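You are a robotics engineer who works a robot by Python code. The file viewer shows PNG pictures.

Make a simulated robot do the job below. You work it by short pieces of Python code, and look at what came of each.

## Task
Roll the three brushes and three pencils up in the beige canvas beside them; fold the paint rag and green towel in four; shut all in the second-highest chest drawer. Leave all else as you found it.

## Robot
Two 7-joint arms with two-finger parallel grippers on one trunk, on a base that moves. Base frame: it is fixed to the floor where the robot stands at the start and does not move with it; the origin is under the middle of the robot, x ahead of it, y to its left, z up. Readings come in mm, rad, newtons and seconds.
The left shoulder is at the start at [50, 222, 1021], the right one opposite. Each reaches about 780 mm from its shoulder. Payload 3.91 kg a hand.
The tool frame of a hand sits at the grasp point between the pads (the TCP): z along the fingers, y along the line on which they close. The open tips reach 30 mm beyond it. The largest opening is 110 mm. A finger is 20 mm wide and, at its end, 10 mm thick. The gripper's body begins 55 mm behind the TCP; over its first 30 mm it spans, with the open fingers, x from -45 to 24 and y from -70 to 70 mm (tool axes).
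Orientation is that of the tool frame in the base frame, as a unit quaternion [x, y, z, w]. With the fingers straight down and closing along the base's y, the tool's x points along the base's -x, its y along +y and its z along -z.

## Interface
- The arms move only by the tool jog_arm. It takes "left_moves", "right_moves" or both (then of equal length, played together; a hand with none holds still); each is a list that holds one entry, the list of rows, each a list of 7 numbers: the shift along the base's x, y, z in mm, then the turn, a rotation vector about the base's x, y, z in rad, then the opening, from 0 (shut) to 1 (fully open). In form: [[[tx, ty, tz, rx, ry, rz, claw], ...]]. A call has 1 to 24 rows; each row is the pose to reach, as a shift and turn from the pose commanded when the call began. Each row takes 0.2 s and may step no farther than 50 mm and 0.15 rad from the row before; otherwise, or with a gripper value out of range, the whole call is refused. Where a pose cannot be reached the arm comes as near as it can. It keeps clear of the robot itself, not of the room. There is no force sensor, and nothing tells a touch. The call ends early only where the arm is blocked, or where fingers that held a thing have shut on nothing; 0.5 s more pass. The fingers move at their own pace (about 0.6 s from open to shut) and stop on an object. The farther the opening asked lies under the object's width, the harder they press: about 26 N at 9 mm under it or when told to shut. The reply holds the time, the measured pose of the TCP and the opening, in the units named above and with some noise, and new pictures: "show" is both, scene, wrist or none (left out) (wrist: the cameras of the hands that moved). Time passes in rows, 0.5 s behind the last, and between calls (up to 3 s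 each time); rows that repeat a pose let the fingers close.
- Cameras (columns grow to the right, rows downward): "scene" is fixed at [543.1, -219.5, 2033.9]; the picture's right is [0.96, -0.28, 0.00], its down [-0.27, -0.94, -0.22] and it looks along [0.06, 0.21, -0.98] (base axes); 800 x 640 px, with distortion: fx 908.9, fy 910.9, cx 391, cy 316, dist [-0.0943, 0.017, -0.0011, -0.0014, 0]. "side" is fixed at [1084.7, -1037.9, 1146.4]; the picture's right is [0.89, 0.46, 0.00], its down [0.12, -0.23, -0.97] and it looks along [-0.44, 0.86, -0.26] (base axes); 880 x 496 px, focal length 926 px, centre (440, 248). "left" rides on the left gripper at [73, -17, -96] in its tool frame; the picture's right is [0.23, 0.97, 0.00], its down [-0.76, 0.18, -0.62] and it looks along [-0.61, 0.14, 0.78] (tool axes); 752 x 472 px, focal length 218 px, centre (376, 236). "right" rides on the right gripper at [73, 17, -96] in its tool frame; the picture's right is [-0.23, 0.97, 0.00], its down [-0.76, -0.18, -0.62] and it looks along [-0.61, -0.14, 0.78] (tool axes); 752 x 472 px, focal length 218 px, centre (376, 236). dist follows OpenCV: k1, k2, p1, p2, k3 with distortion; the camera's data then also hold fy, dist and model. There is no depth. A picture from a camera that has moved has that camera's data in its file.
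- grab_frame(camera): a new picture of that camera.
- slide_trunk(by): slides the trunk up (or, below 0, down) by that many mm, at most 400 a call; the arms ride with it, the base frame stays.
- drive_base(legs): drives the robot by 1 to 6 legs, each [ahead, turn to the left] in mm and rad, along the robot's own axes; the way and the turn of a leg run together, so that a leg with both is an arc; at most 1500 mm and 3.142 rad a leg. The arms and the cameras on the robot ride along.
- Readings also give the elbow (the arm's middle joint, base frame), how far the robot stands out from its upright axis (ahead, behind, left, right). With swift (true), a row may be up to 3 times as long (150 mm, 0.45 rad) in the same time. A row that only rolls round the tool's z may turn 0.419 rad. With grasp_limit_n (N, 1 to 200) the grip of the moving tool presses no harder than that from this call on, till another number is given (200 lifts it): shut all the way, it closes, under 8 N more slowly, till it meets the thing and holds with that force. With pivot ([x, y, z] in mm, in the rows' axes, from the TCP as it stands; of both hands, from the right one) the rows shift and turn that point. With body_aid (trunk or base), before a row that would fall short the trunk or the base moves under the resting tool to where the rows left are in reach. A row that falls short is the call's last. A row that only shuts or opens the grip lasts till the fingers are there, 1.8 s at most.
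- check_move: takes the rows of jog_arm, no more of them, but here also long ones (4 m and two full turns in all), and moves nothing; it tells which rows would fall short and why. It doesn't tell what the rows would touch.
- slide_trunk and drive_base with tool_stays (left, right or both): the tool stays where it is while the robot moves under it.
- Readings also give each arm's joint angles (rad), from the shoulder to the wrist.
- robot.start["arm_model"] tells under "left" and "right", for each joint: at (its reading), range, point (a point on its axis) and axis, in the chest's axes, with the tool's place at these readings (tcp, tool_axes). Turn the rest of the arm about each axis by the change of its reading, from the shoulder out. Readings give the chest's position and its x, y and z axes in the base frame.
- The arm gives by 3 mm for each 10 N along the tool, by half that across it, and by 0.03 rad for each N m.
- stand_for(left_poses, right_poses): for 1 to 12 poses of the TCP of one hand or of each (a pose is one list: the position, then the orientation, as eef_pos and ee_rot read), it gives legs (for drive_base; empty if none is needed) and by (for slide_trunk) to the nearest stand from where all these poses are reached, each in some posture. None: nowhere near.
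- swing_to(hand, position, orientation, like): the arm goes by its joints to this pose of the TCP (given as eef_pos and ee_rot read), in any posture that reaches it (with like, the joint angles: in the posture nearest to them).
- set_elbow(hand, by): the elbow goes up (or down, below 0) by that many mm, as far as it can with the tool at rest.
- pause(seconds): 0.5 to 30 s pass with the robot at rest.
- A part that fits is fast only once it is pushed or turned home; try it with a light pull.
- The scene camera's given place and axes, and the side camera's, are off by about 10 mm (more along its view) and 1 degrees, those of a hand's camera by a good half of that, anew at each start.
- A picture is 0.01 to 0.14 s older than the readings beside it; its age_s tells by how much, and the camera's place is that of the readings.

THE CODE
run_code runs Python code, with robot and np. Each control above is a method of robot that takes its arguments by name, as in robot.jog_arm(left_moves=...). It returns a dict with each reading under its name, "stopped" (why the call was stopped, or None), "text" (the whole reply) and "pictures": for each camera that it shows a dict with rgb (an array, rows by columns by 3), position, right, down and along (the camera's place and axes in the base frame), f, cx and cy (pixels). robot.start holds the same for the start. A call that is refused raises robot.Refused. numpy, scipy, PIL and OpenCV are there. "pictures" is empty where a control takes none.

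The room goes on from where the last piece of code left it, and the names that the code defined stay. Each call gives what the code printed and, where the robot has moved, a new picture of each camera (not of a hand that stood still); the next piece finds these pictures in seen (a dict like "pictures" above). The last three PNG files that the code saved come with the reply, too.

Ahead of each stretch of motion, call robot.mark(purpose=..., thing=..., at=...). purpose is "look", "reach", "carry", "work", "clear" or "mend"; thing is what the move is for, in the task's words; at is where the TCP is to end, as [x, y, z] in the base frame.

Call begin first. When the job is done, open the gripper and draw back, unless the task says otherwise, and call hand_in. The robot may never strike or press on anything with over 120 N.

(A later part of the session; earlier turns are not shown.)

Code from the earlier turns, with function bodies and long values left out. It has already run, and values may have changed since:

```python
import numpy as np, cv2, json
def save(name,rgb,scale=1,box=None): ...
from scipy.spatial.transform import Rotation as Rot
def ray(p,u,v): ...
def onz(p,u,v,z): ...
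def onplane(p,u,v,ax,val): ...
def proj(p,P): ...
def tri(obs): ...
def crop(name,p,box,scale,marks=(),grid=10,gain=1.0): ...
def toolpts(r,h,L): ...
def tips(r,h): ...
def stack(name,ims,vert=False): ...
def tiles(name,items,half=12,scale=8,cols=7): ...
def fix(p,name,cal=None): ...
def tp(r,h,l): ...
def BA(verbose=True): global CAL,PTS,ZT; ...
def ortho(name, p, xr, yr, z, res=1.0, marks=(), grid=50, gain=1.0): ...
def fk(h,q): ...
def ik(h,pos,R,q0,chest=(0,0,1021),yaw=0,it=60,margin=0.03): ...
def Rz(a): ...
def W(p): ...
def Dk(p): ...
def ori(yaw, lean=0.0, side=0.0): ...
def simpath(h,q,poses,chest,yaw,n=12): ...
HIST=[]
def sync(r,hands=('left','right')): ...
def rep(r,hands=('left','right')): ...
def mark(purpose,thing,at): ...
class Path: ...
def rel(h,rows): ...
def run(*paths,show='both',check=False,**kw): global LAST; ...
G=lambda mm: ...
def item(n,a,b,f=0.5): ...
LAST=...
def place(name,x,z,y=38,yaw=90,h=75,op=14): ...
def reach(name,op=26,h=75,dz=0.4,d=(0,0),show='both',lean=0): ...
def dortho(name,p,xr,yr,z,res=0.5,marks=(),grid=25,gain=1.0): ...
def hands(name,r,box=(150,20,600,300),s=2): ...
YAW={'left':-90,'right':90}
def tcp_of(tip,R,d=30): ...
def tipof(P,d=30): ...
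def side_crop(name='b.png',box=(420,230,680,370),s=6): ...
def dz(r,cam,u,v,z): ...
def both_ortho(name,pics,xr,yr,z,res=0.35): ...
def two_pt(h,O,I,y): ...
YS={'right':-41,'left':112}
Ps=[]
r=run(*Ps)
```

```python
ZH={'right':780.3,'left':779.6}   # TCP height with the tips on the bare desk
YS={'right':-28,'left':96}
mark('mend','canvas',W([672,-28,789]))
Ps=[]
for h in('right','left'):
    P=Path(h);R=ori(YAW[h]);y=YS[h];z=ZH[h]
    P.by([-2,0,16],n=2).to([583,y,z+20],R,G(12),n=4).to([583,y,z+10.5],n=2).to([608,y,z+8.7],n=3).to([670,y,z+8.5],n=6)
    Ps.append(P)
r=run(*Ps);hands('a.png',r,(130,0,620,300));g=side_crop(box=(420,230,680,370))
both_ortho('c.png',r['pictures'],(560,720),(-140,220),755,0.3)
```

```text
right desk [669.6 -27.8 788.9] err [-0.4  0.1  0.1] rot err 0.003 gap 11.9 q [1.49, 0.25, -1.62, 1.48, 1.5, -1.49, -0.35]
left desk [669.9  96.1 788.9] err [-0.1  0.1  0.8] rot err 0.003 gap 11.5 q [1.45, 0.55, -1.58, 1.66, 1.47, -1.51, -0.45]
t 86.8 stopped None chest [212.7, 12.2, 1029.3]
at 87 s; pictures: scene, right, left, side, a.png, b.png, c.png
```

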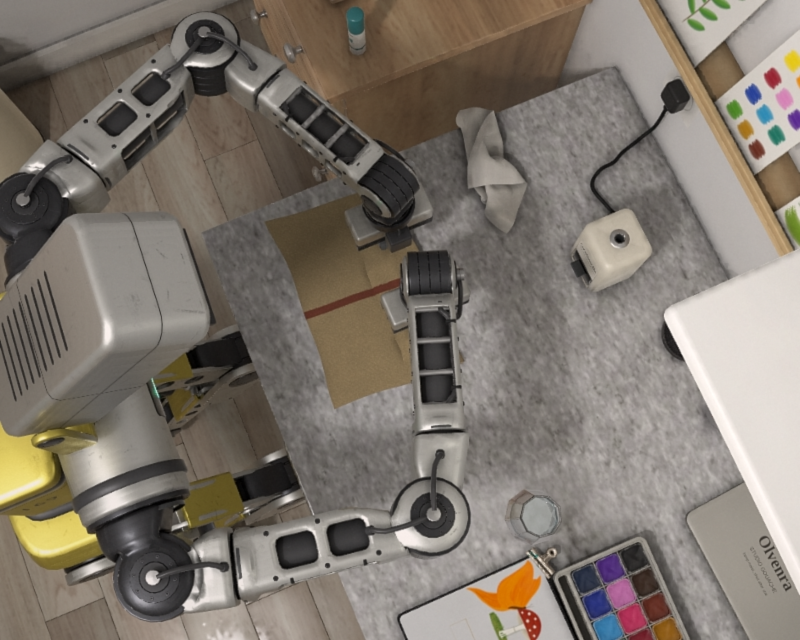

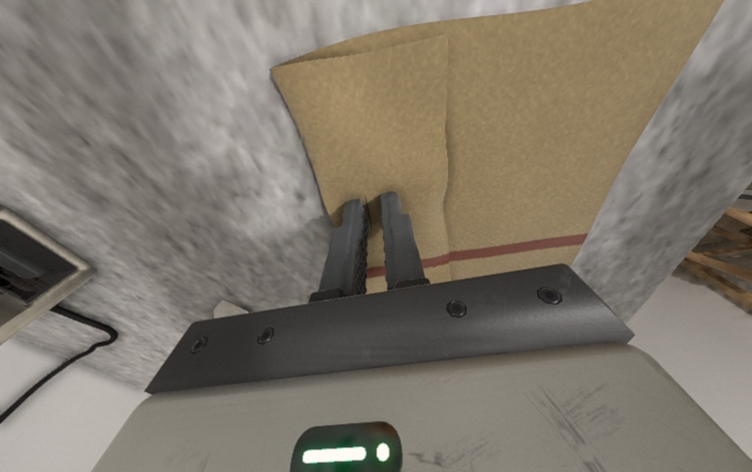

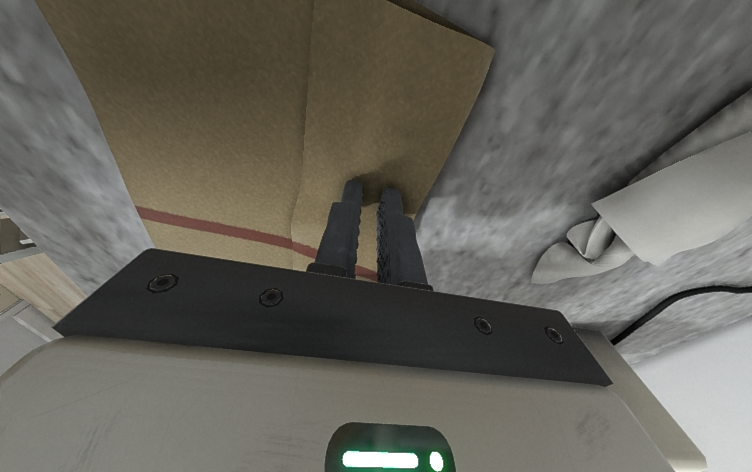

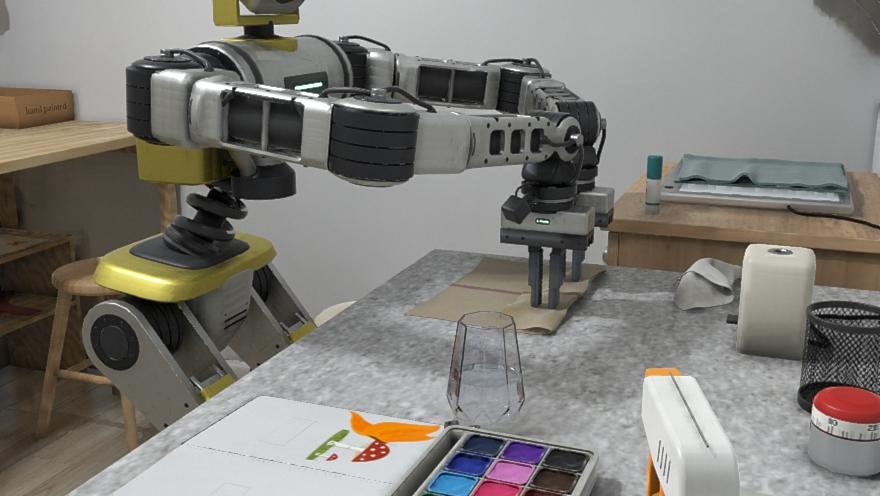

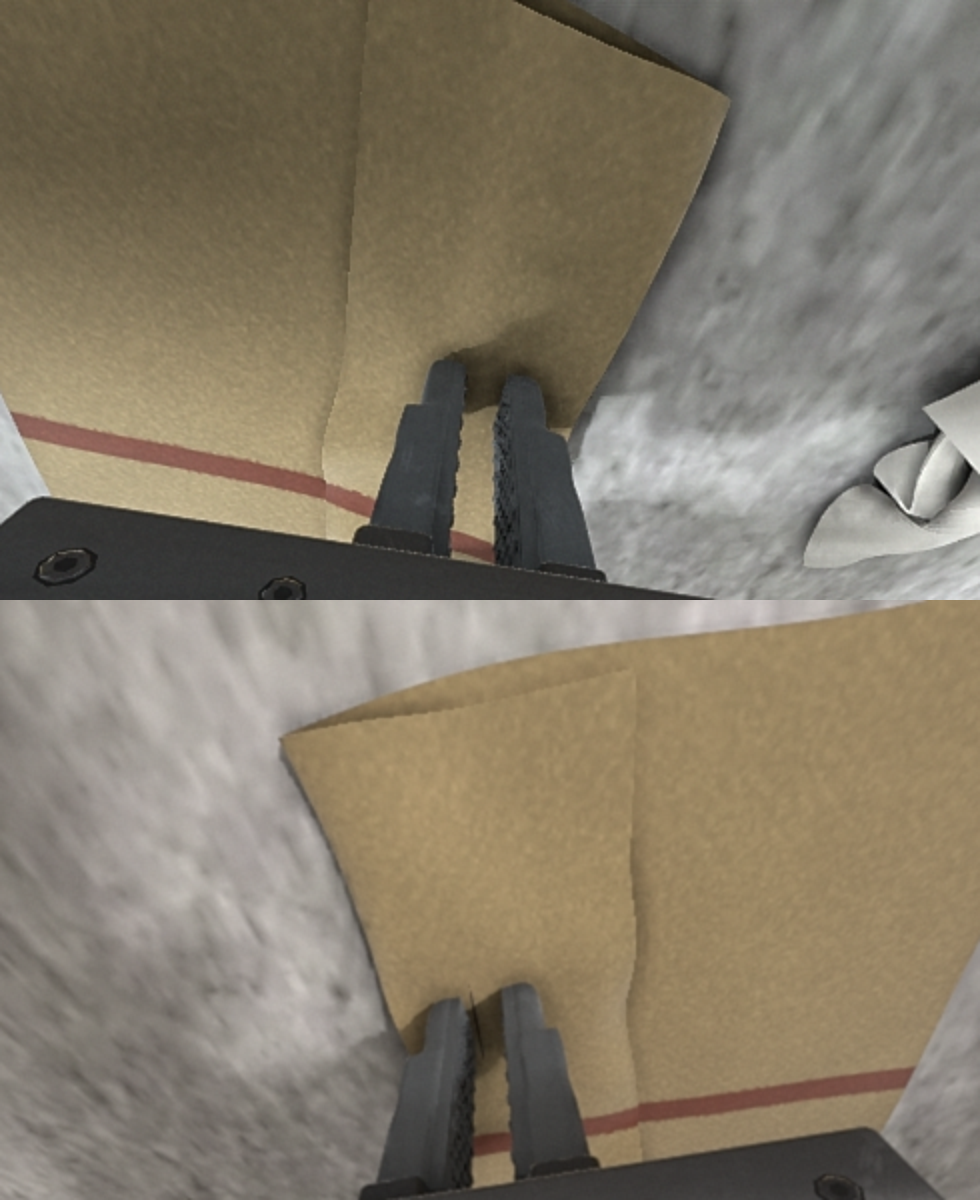

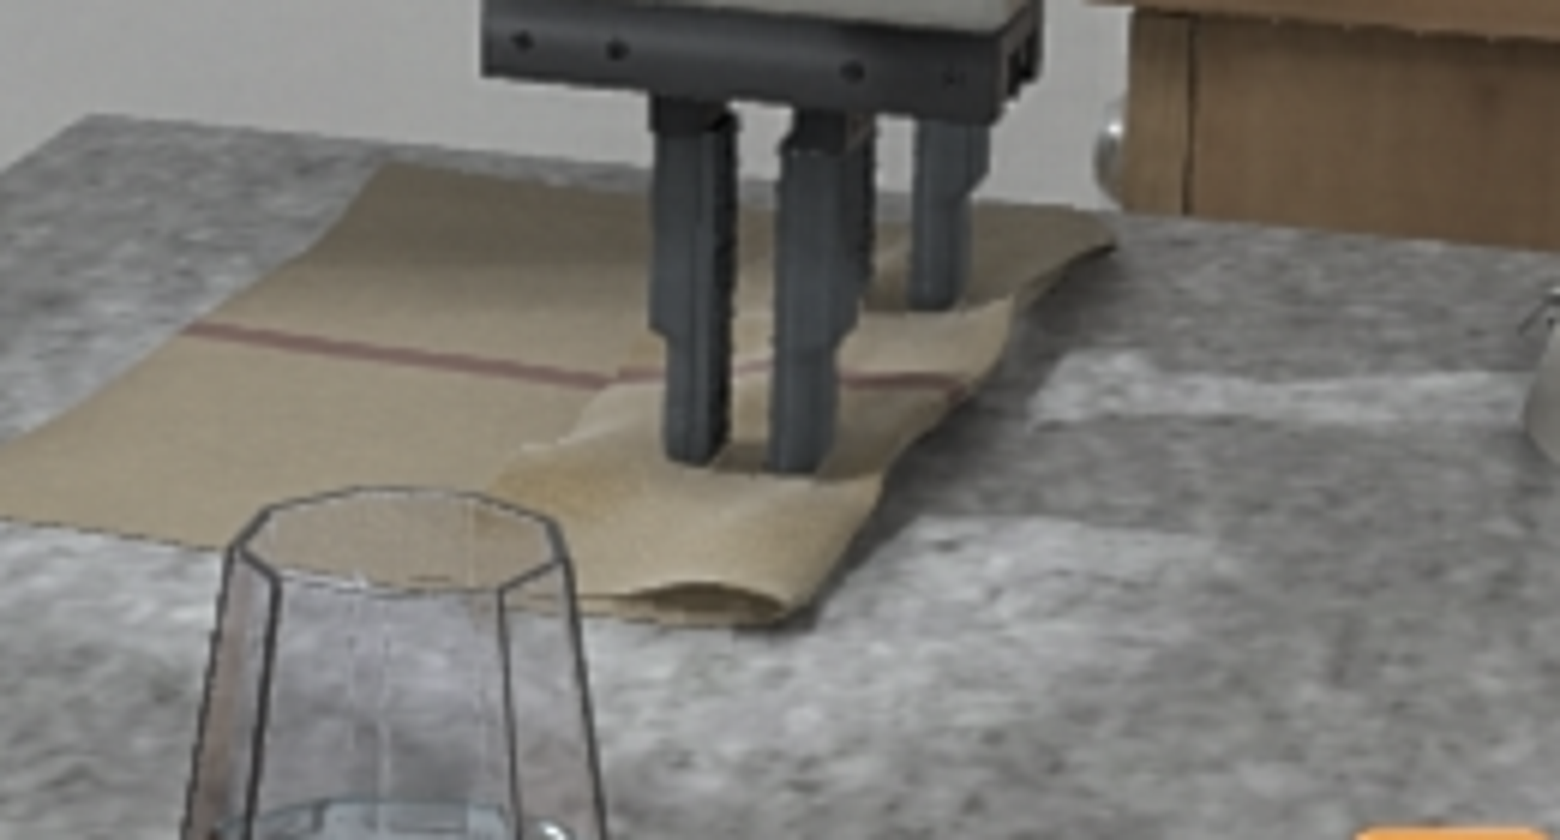

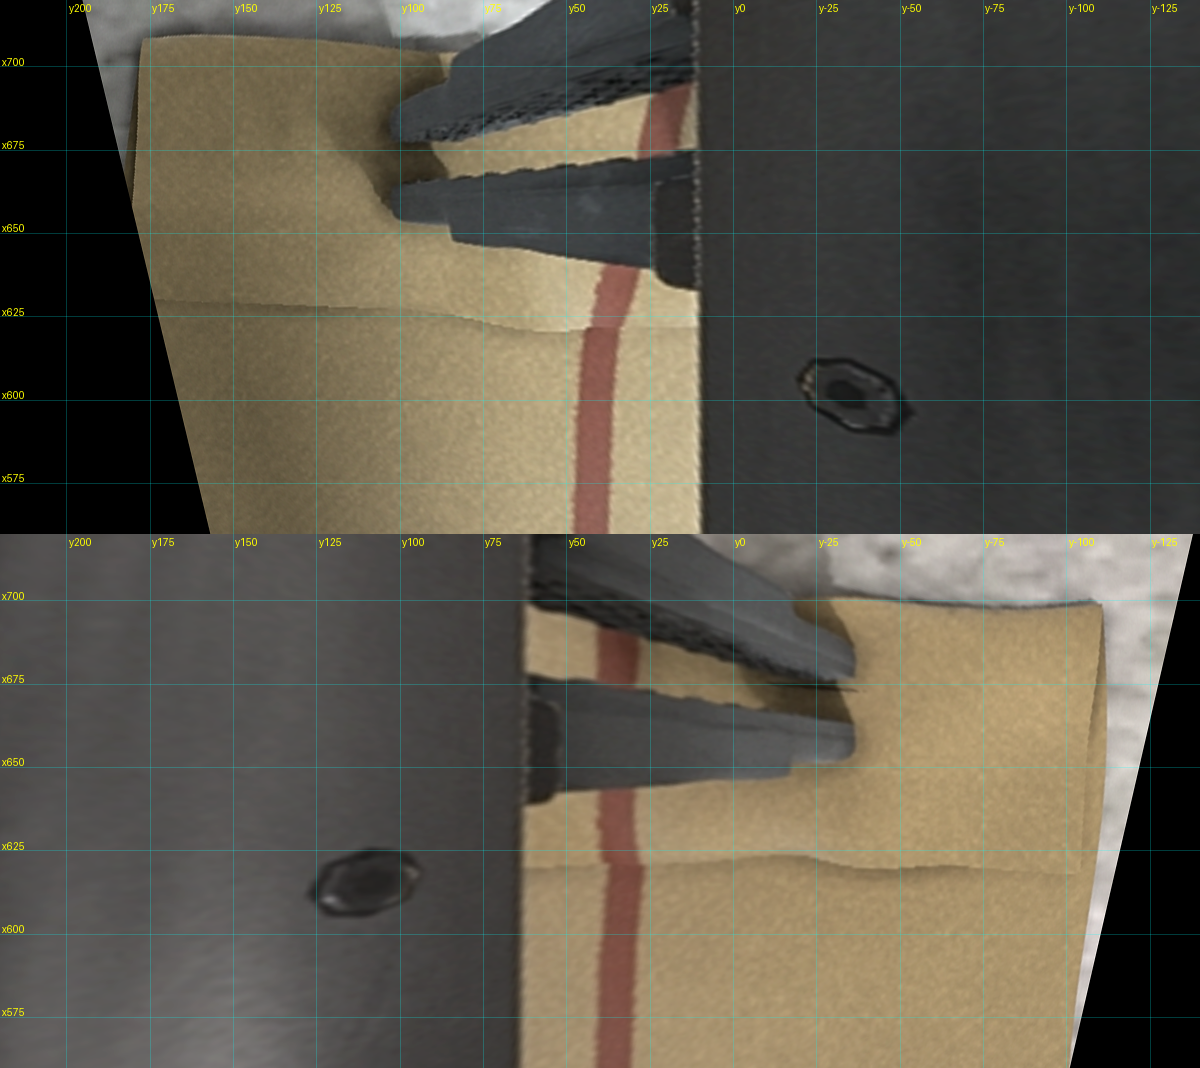

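```python
mark('work','canvas',W([696,-22,783.5]))
YS={'right':-26,'left':96}
Ps=[]
for h,xb in(('right',705),('left',708)):
    P=Path(h);y=YS[h];z=ZH[h]
    P.by([0,0,9],n=1).to([xb-33,y,z+20],c=G(66),n=3).to([xb-33,y,z+3.2],n=3)
    P.to([xb-1-9,y,z+3.2],c=G(18),n=8).hold(1)
    Ps.append(P)
r=run(*Ps);hands('a.png',r,(130,0,620,300));g=side_crop(box=(420,230,680,370))
both_ortho('c.png',r['pictures'],(600,740),(-140,220),755,0.3)
```

```text
right desk [694.7 -25.7 785.2] err [-0.3  0.3  1.7] rot err 0.007 gap 18.7 q [1.47, 0.2, -1.61, 1.33, 1.5, -1.49, -0.44]
left desk [697.2  95.9 784.6] err [-0.7 -0.2  1.8] rot err 0.003 gap 18.7 q [1.44, 0.5, -1.57, 1.52, 1.46, -1.51, -0.54]
t 90.4 stopped None chest [212.4, 12.2, 1029.3]
at 91 s; pictures: scene, right, left, side, a.png, b.png, c.png
```

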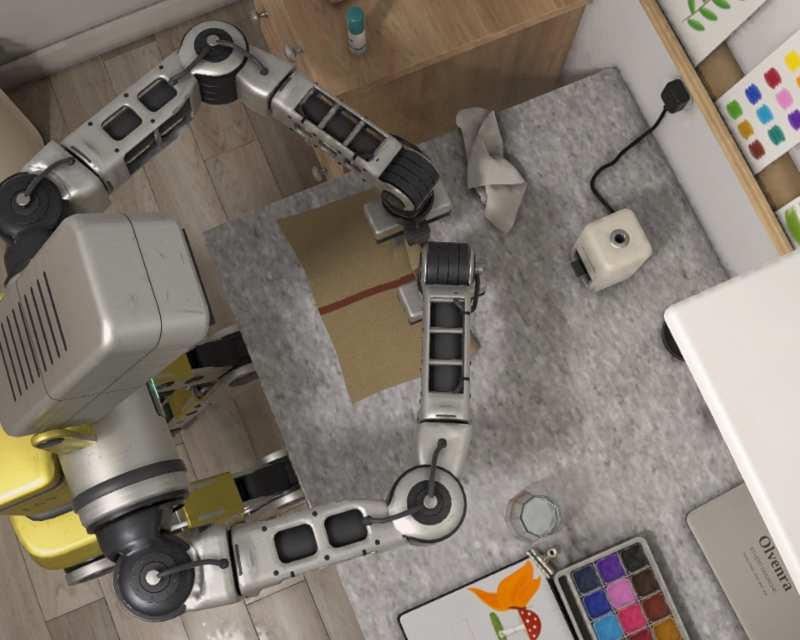

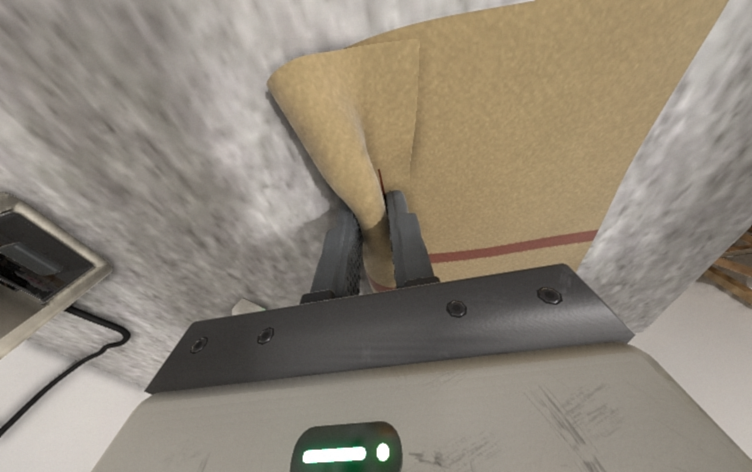

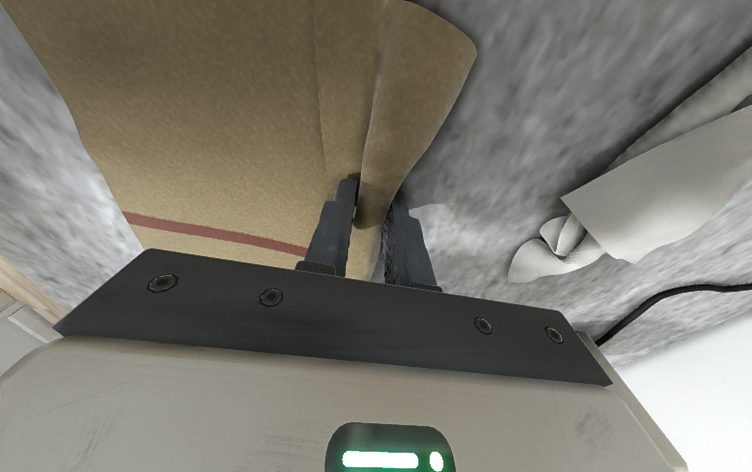

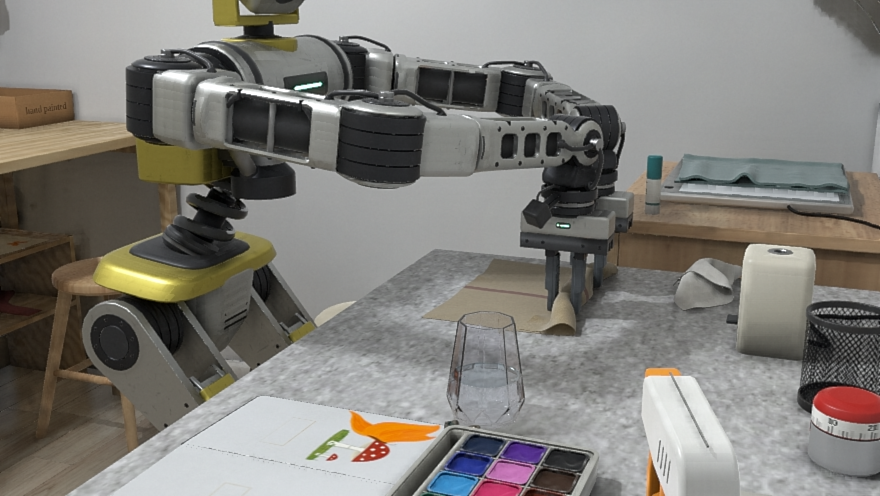

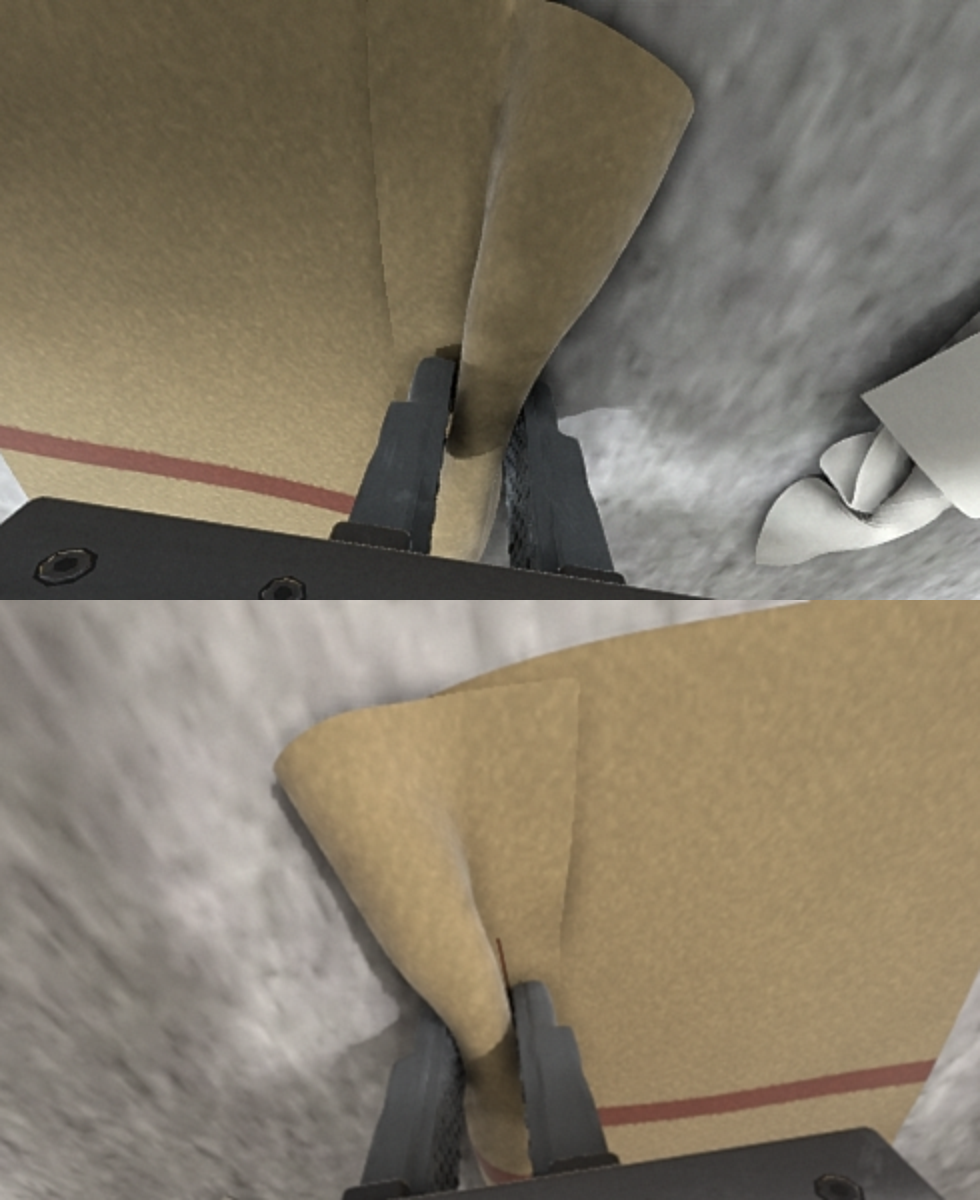

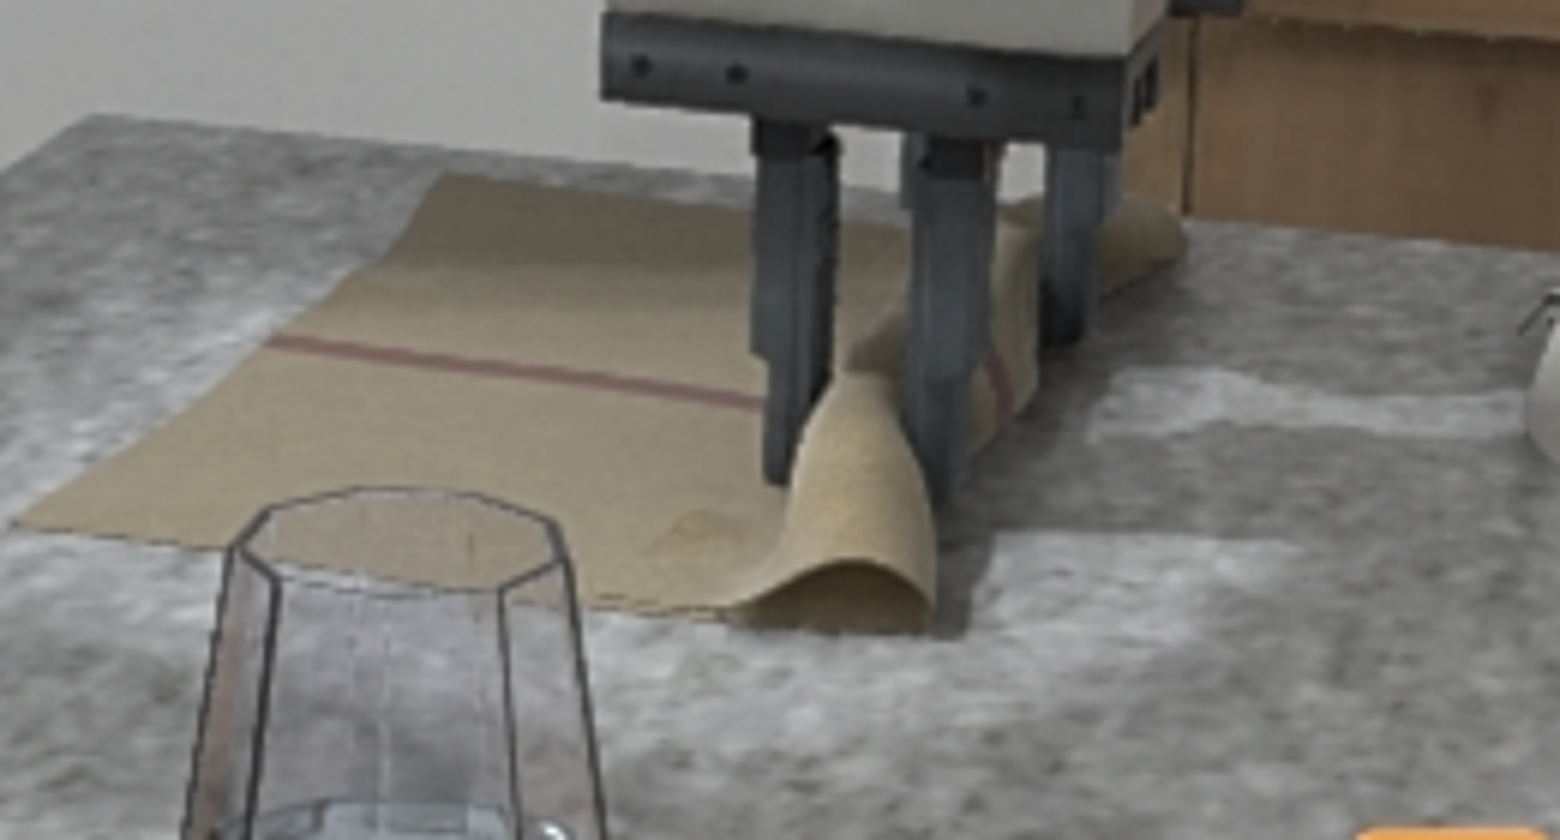

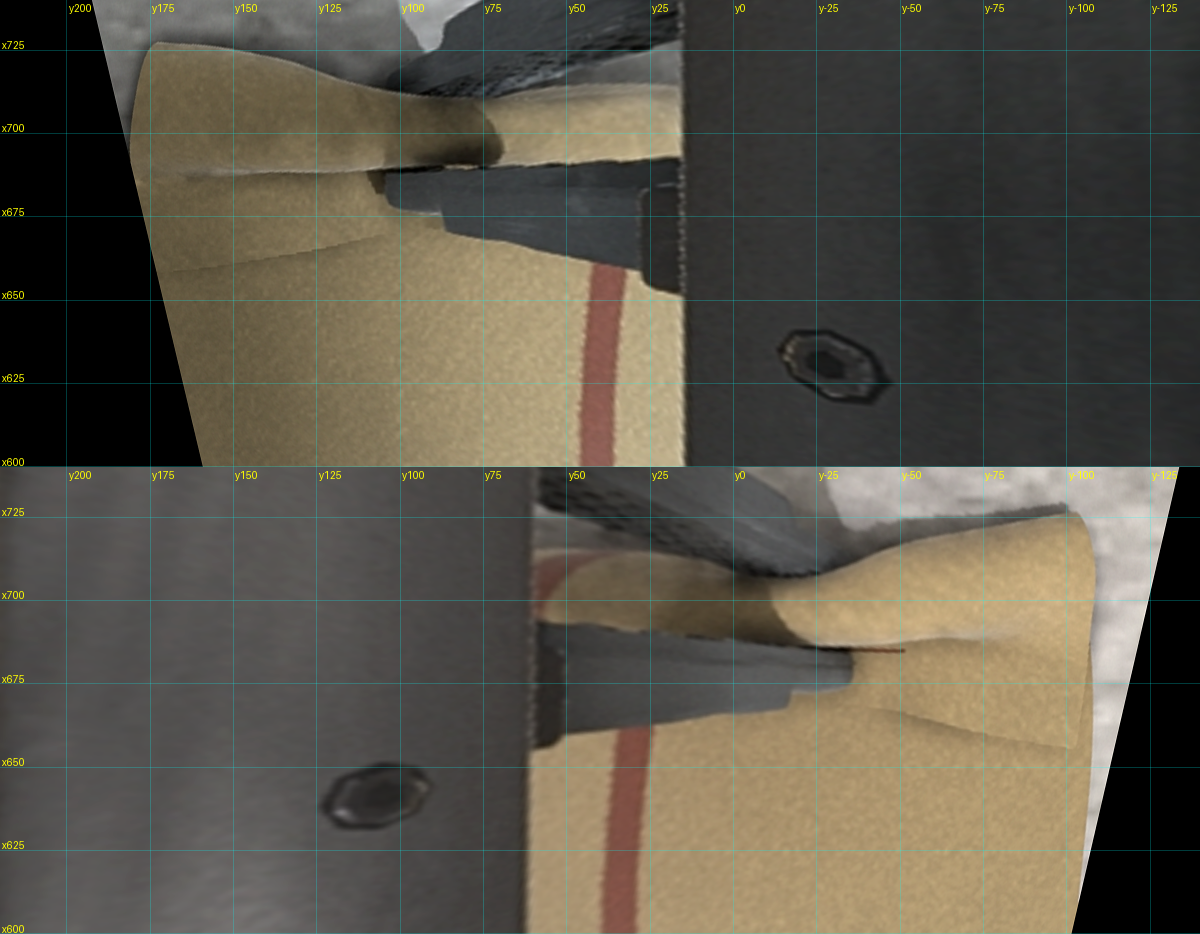

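```python
def rollpose(h,xc,zc,lean,d=11.,off=0.,y=None):
    # tube centre (xc, zc over the desk); tips d beyond it; off: shift of the hand along the closing line (+ towards the rear finger)
    R=ori(YAW[h],lean);a=np.radians(lean);t=np.array([np.sin(a),0,-np.cos(a)]);n=np.array([np.cos(a),0,np.sin(a)])
    return np.array([xc,YS[h] if y is None else y,ZH[h]-30+zc])+t*(d-30)+n*off,R
def simq(h,q,poses,chest,yaw=0.115,n=8):
    out=[];x,Rx,_,_=fk(h,q);prev=(Rz(yaw).apply(x)+chest,Rz(yaw)*Rot.from_matrix(Rx))
    for p,R in poses:
        p=W(p);dv=(R*prev[1].inv()).as_rotvec()
        for k in range(1,n+1):
            q,ep,er,el=ik(h,prev[0]+(p-prev[0])*k/n,Rot.from_rotvec(dv*k/n)*prev[1],q,chest,yaw,margin=0.05)
        out.append((round(max(ep,er*300),1),np.round(q,2).tolist(),Dk(el).round().tolist()));prev=(p,R)
    return out
for zt in(1029,1130):
  for xc in(600,640):
    for h in('right','left'):
        o=simq(h,LAST[h+'_joint angles'],[rollpose(h,xc,32,l) for l in(0,60,-38,60)],np.array([213,12.3,zt]))
        print(zt,xc,h,*o[2:])
Ps=[]
for h in('right','left'):
    P=Path(h);P.to(*rollpose(h,630,32,60));P.to(*rollpose(h,630,32,-35));P.to(*rollpose(h,630,32,60));Ps.append(P)
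run(*Ps,check=True)
```

```text
1029 600 right (np.float64(0.1), [1.42, 0.13, -1.61, 1.12, 2.02, -1.82, -0.54], [556.0, -255.0, 983.0]) (np.float64(0.1), [1.61, 0.05, -2.17, 2.22, 0.44, -1.81, 0.78], [561.0, -233.0, 1029.0])
1029 600 left (np.float64(0.1), [1.42, 0.42, -1.61, 1.33, 1.99, -1.84, -0.61], [540.0, 312.0, 985.0]) (np.float64(0.1), [1.4, 0.56, -2.11, 2.44, 0.04, -1.79, 0.46], [520.0, 352.0, 974.0])
1029 640 right (np.float64(0.3), [1.43, 0.01, -1.62, 0.81, 1.99, -1.89, -0.71], [557.0, -219.0, 986.0]) (np.float64(0.2), [1.62, 0.12, -2.15, 2.12, 0.41, -1.69, 0.68], [560.0, -255.0, 1032.0])
1029 640 left (np.float64(0.1), [1.43, 0.31, -1.61, 1.07, 1.97, -1.9, -0.75], [550.0, 281.0, 988.0]) (np.float64(0.2), [1.42, 0.6, -2.05, 2.33, 0.08, -1.64, 0.4], [515.0, 363.0, 982.0])
1130 600 right (np.float64(0.0), [1.26, 0.05, -1.7, 0.92, 1.92, -1.7, -0.71], [545.0, -231.0, 1036.0]) (np.float64(0.1), [1.34, 0.02, -2.32, 1.97, 0.2, -1.75, 0.81], [549.0, -228.0, 1048.0])
1130 600 left (np.float64(0.2), [1.26, 0.34, -1.69, 1.16, 1.88, -1.7, -0.76], [537.0, 290.0, 1041.0]) (np.float64(0.1), [1.14, 0.53, -2.19, 2.16, -0.22, -1.67, 0.52], [500.0, 344.0, 1009.0])
1130 640 right (np.float64(0.1), [1.26, -0.13, -1.7, 0.5, 1.89, -1.79, -0.93], [540.0, -178.0, 1037.0]) (np.float64(0.1), [1.36, 0.07, -2.29, 1.89, 0.19, -1.62, 0.74], [551.0, -242.0, 1055.0])
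1130 640 left (np.float64(0.0), [1.27, 0.21, -1.69, 0.86, 1.87, -1.77, -0.91], [545.0, 252.0, 1041.0]) (np.float64(0.1), [1.18, 0.55, -2.13, 2.08, -0.16, -1.54, 0.49], [503.0, 349.0, 1019.0])
check 32 rows: every row is in reach
at 94 s; pictures: scene, side
```

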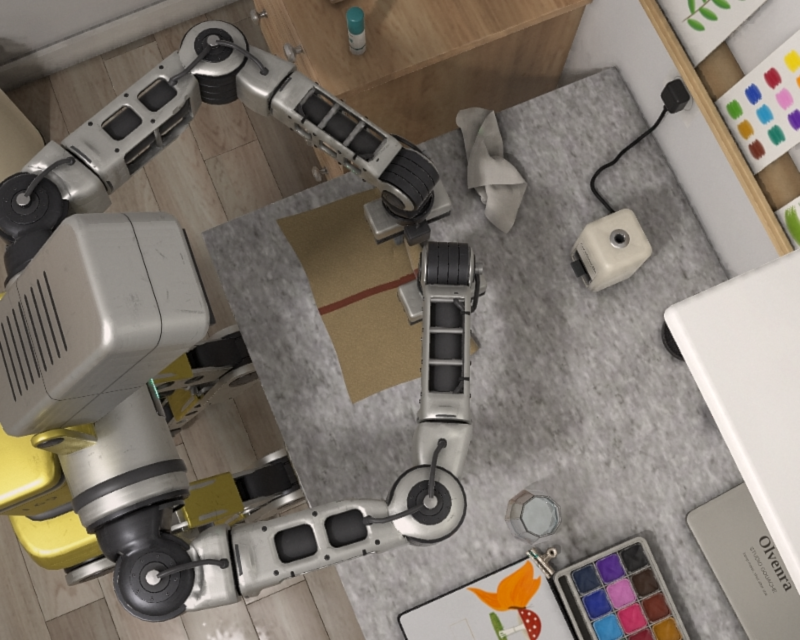

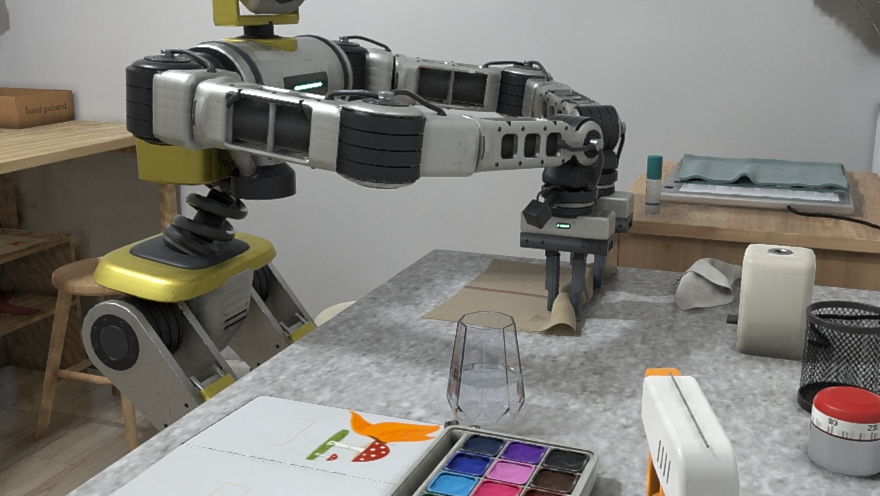

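```python
DX={'right':-1.0,'left':1.0}
mark('work','canvas',W([650,-26,790]))
Ps=[]
for h in('right','left'):
    P=Path(h)
    for k in range(1,10):
        f=k/9;l=70*f
        P.to(*rollpose(h,696-27*f+DX[h]*(1.5-f),15.5+17.5*np.sin(np.radians(l))/np.sin(np.radians(70)),l),G(16),w=0.149)
    Ps.append(P)
run(*Ps,check=True)
r=run(*Ps);hands('a.png',r,(130,0,620,300));g=side_crop(box=(420,230,680,370))
dortho('c.png',fix(r['pictures']['scene'],'scene'),(480,760),(-160,240),775,0.4)
```

```text
check 9 rows: every row is in reach
right desk [650.4 -25.8 789.9] err [-0.3  0.1  0.1] rot err 0.004 gap 15.5 q [1.45, 0.17, -2.12, 2.03, 0.11, -1.76, 0.56]
left desk [650.8  96.  789.2] err [-0.8 -0.   0.1] rot err 0.001 gap 15.5 q [1.27, 0.62, -1.98, 2.22, -0.2, -1.63, 0.33]
t 96.9 stopped None chest [212.9, 12.2, 1029.4]
at 97 s; pictures: scene, right, left, side, a.png, b.png, c.png
```

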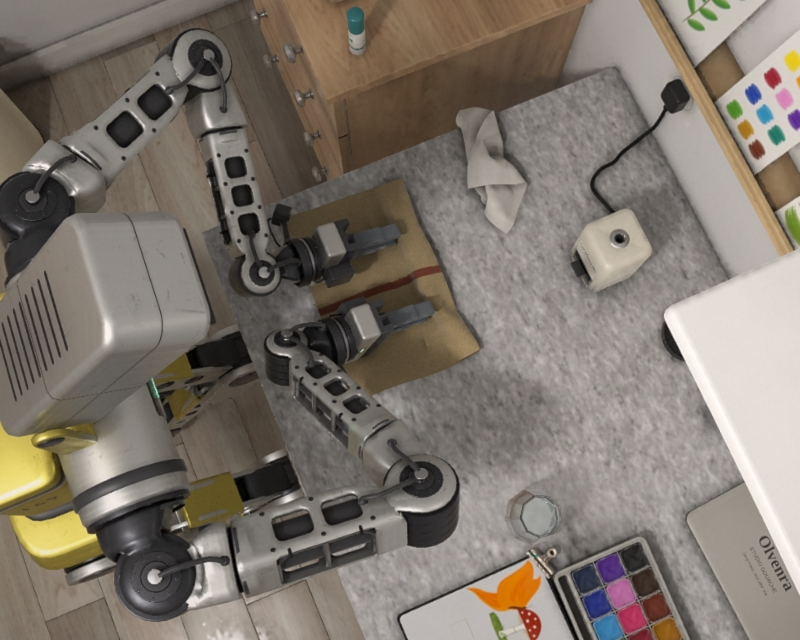

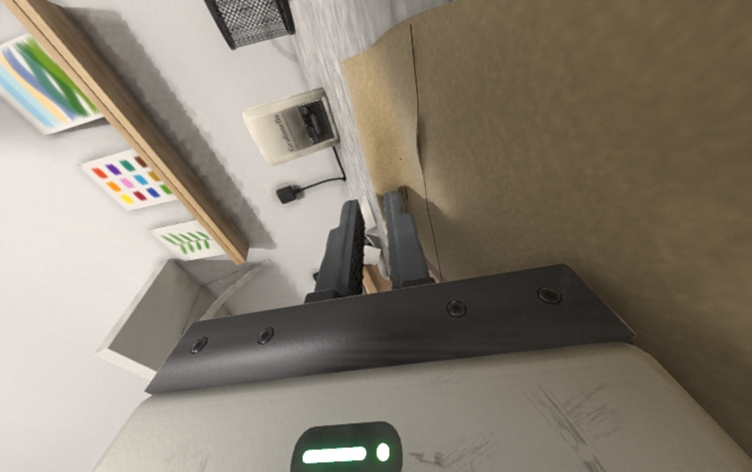

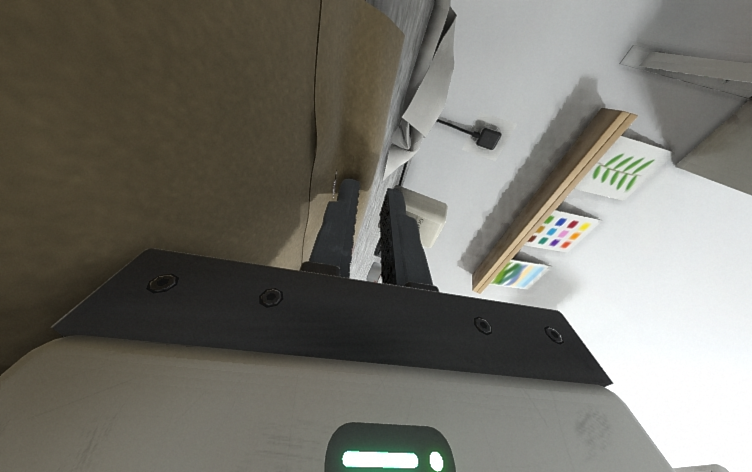

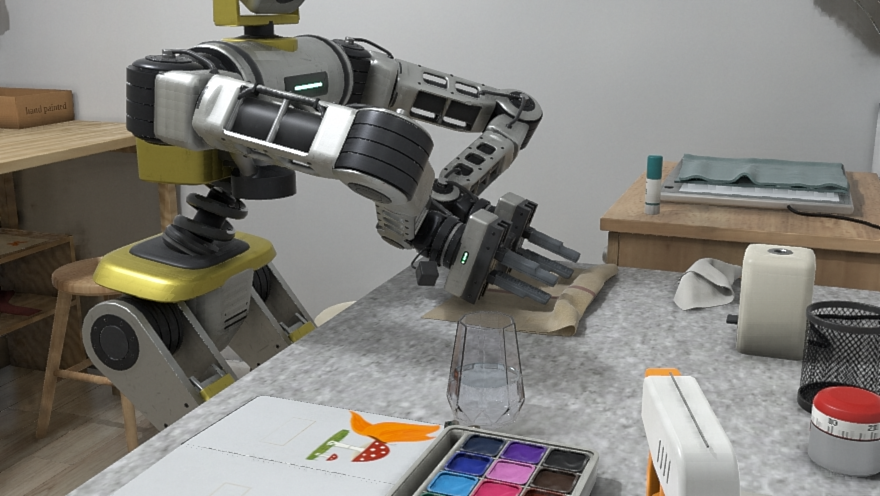

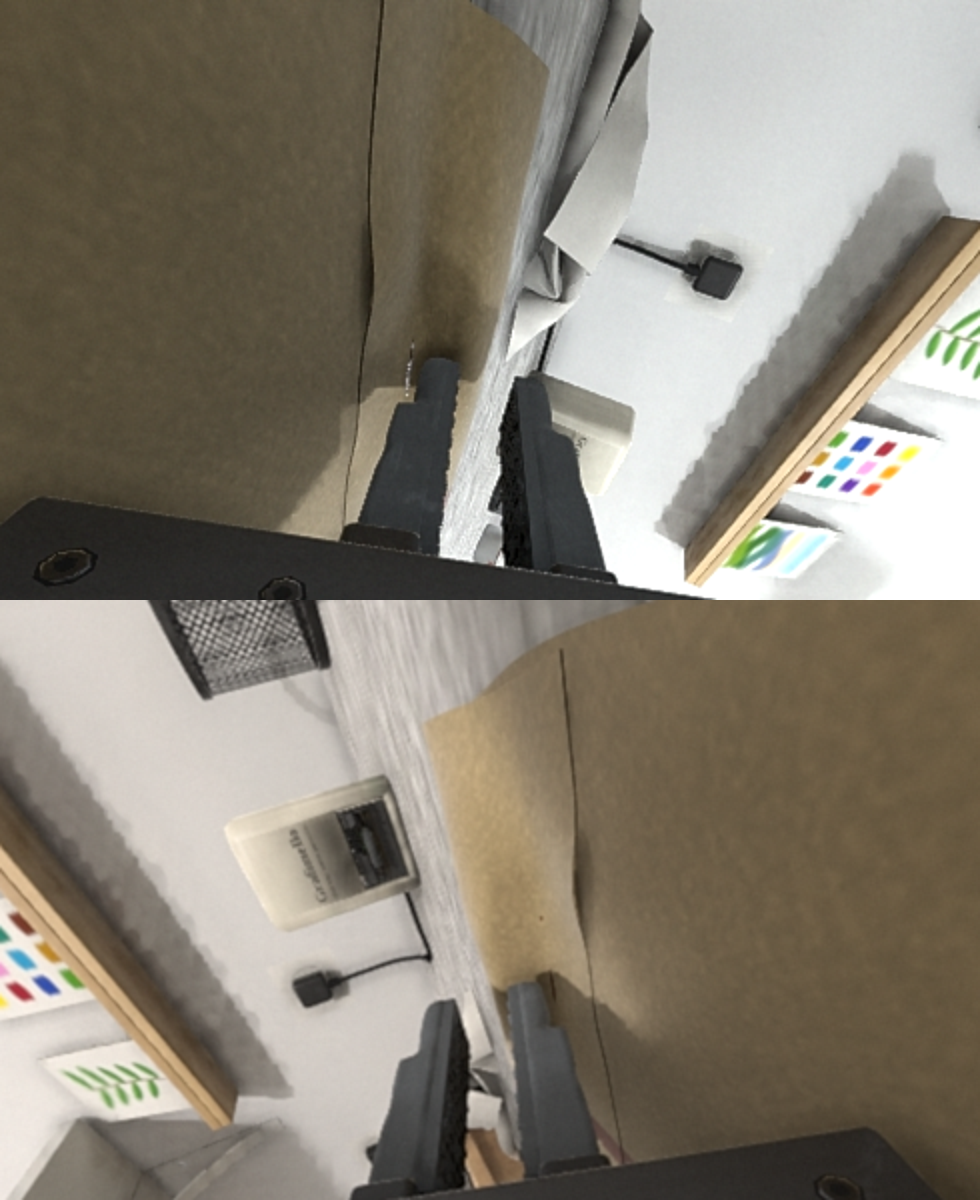

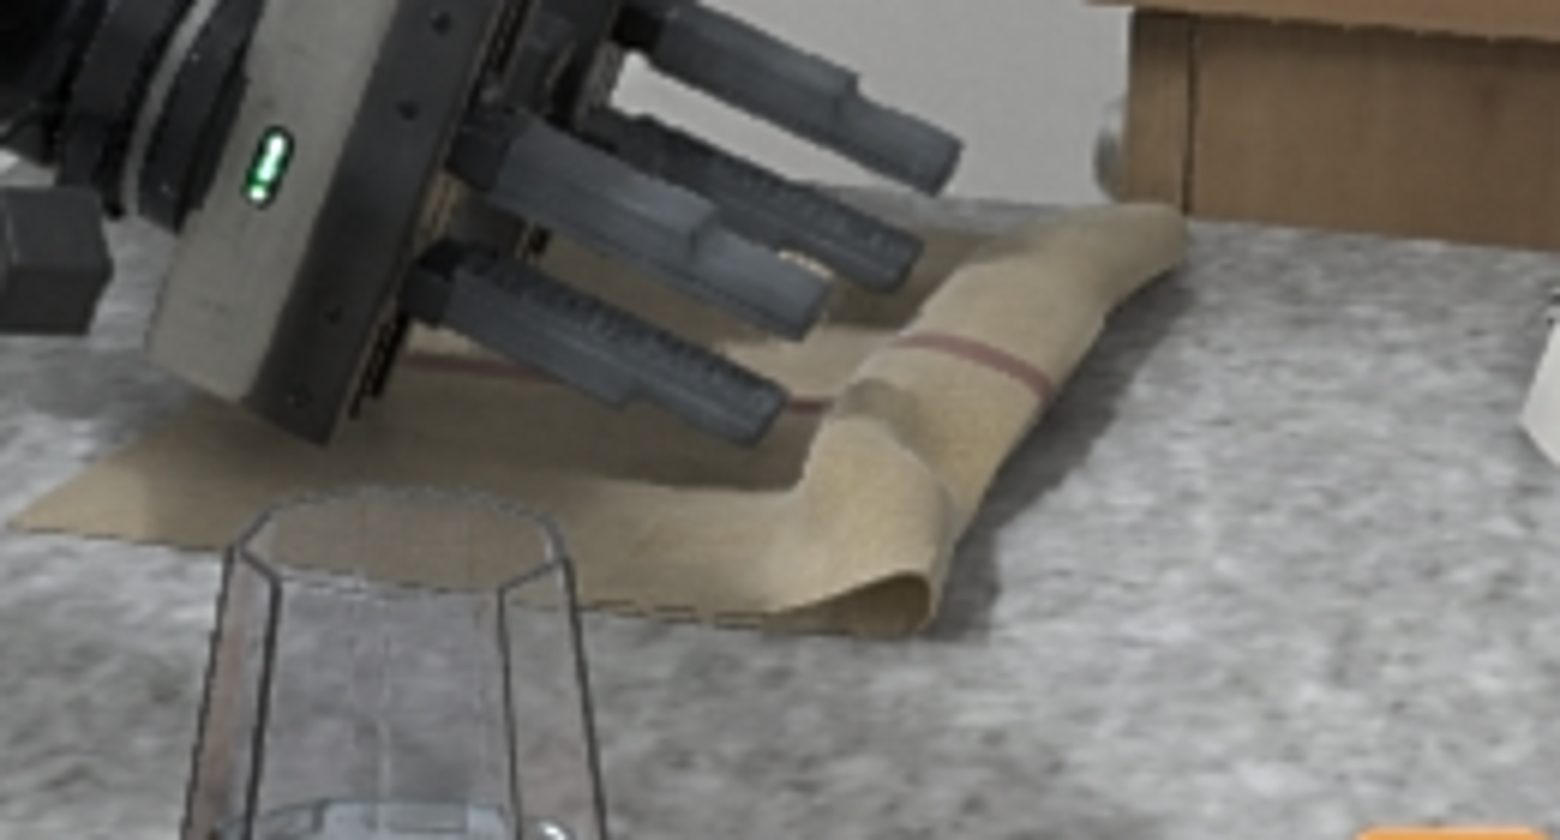

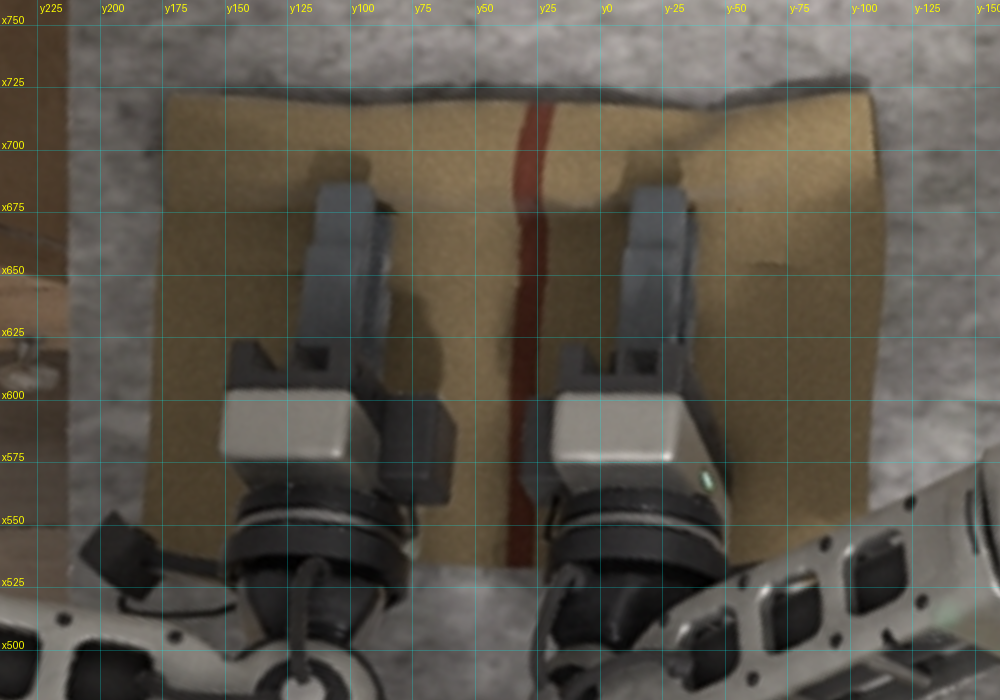

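```python
prev=HIST[-2]['pictures']
stack('a.png',[dortho(None,fix(prev['scene'],'scene'),(490,600),(-150,230),751.3,0.3),dortho(None,fix(seen['scene'],'scene'),(490,600),(-150,230),751.3,0.3),dortho(None,fix(seen['scene'],'scene'),(630,900),(-150,230),760,0.3)],True)
```

```text
at 97 s; pictures: a.png
```

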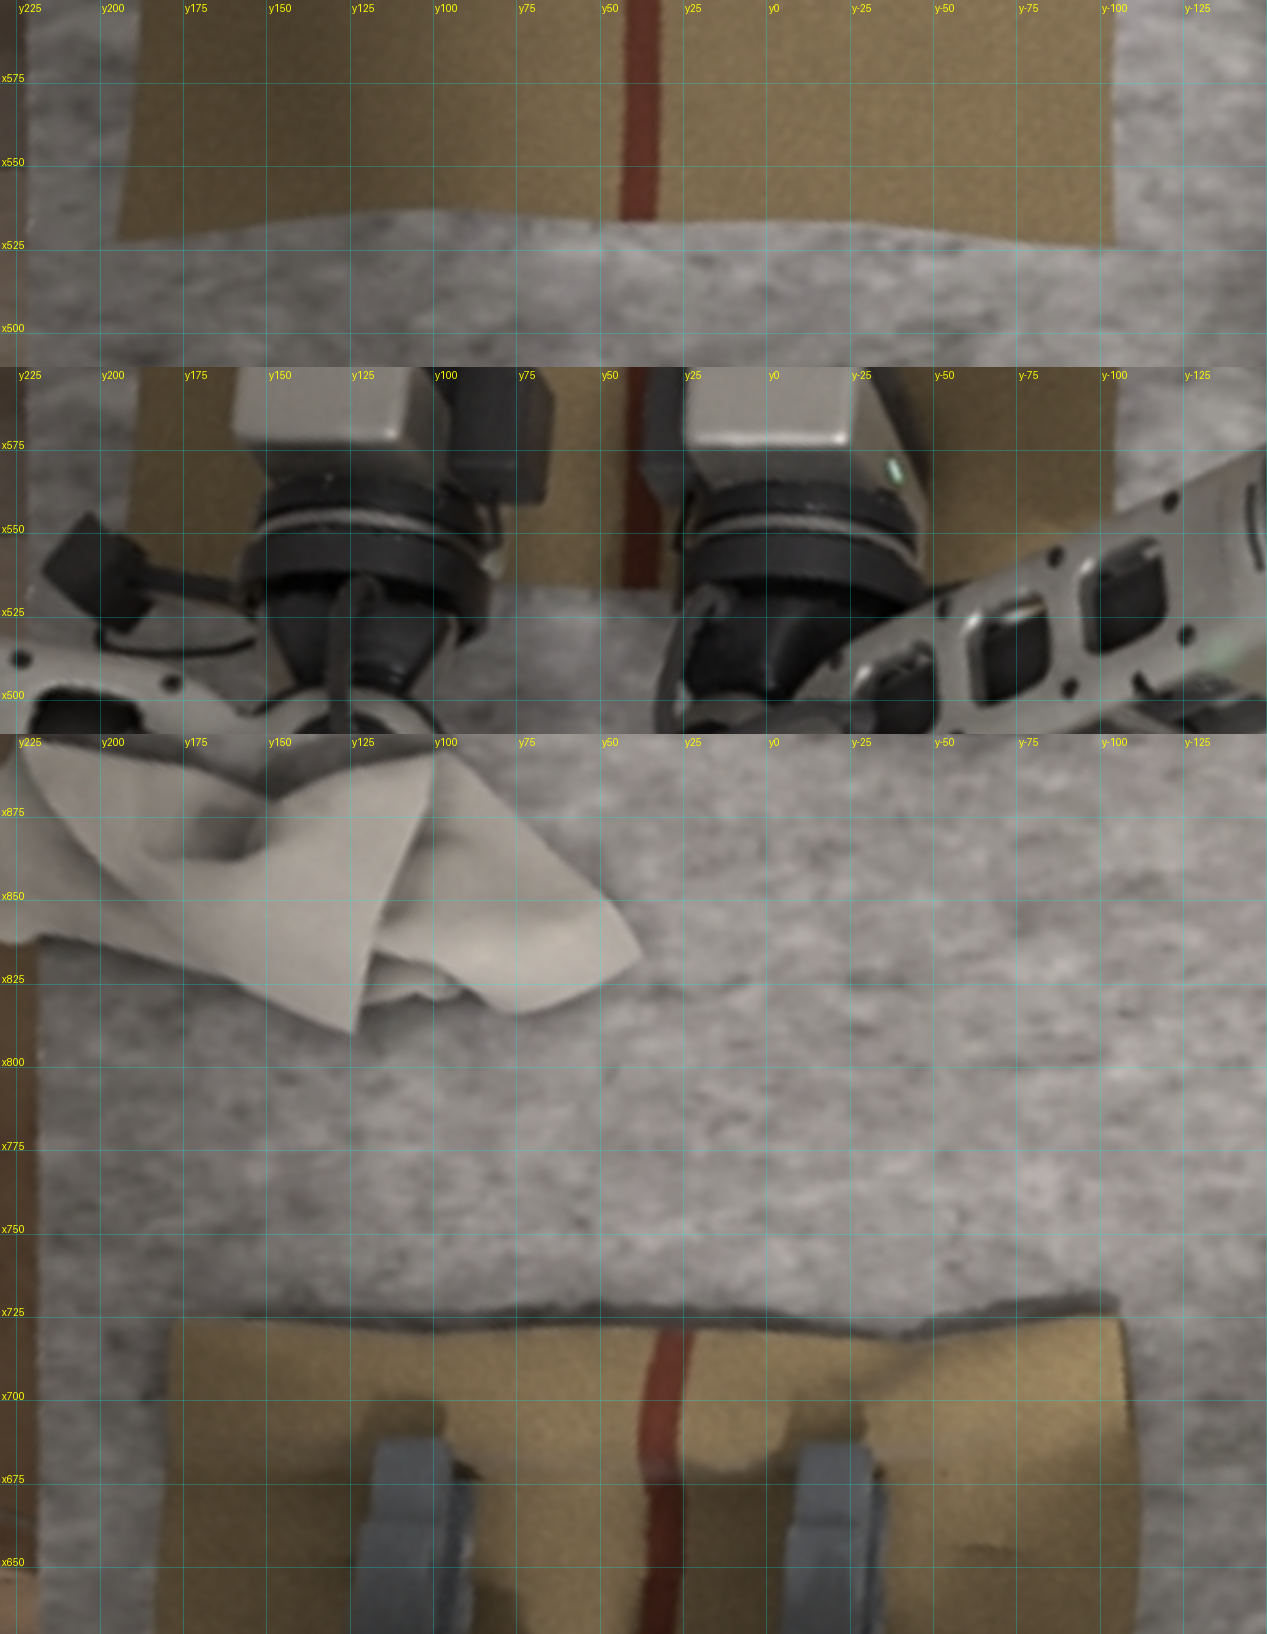

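```python
YS={'right':-37,'left':113}
EDGE={'right':533.5,'left':537.5}
mark('reach','canvas',W([568,-37,780]))
Ps=[];gap=29
for h in('right','left'):
    P=Path(h);t=np.array([EDGE[h]+9+gap/2,YS[h],ZH[h]-0.1]);R=ori(YAW[h])
    P.to(t+[0,0,12],R,G(gap),via=[P.p+[-10,0,40],t+[10,0,50]],rot=(0,0.9),w=0.145).to(t,n=3).hold(1)
    P.by([11,0,0],c=G(6),n=5).hold(1,0)
    Ps.append(P)
r=run(*Ps);hands('a.png',r,(130,0,620,300))
```

```text
right desk [567.6 -36.3 781.7] err [-0.5  0.7  1.5] rot err 0.009 gap 1.8 q [1.43, 0.37, -1.62, 1.92, 1.42, -1.51, -0.02]
left desk [572.  112.2 781.2] err [ 0.1 -0.8  1.7] rot err 0.004 gap 6.1 q [1.4, 0.72, -1.58, 2.09, 1.4, -1.52, -0.2]
t 101.4 stopped None chest [212.7, 12.2, 1029.8]
at 101 s; pictures: scene, right, left, side, a.png
```

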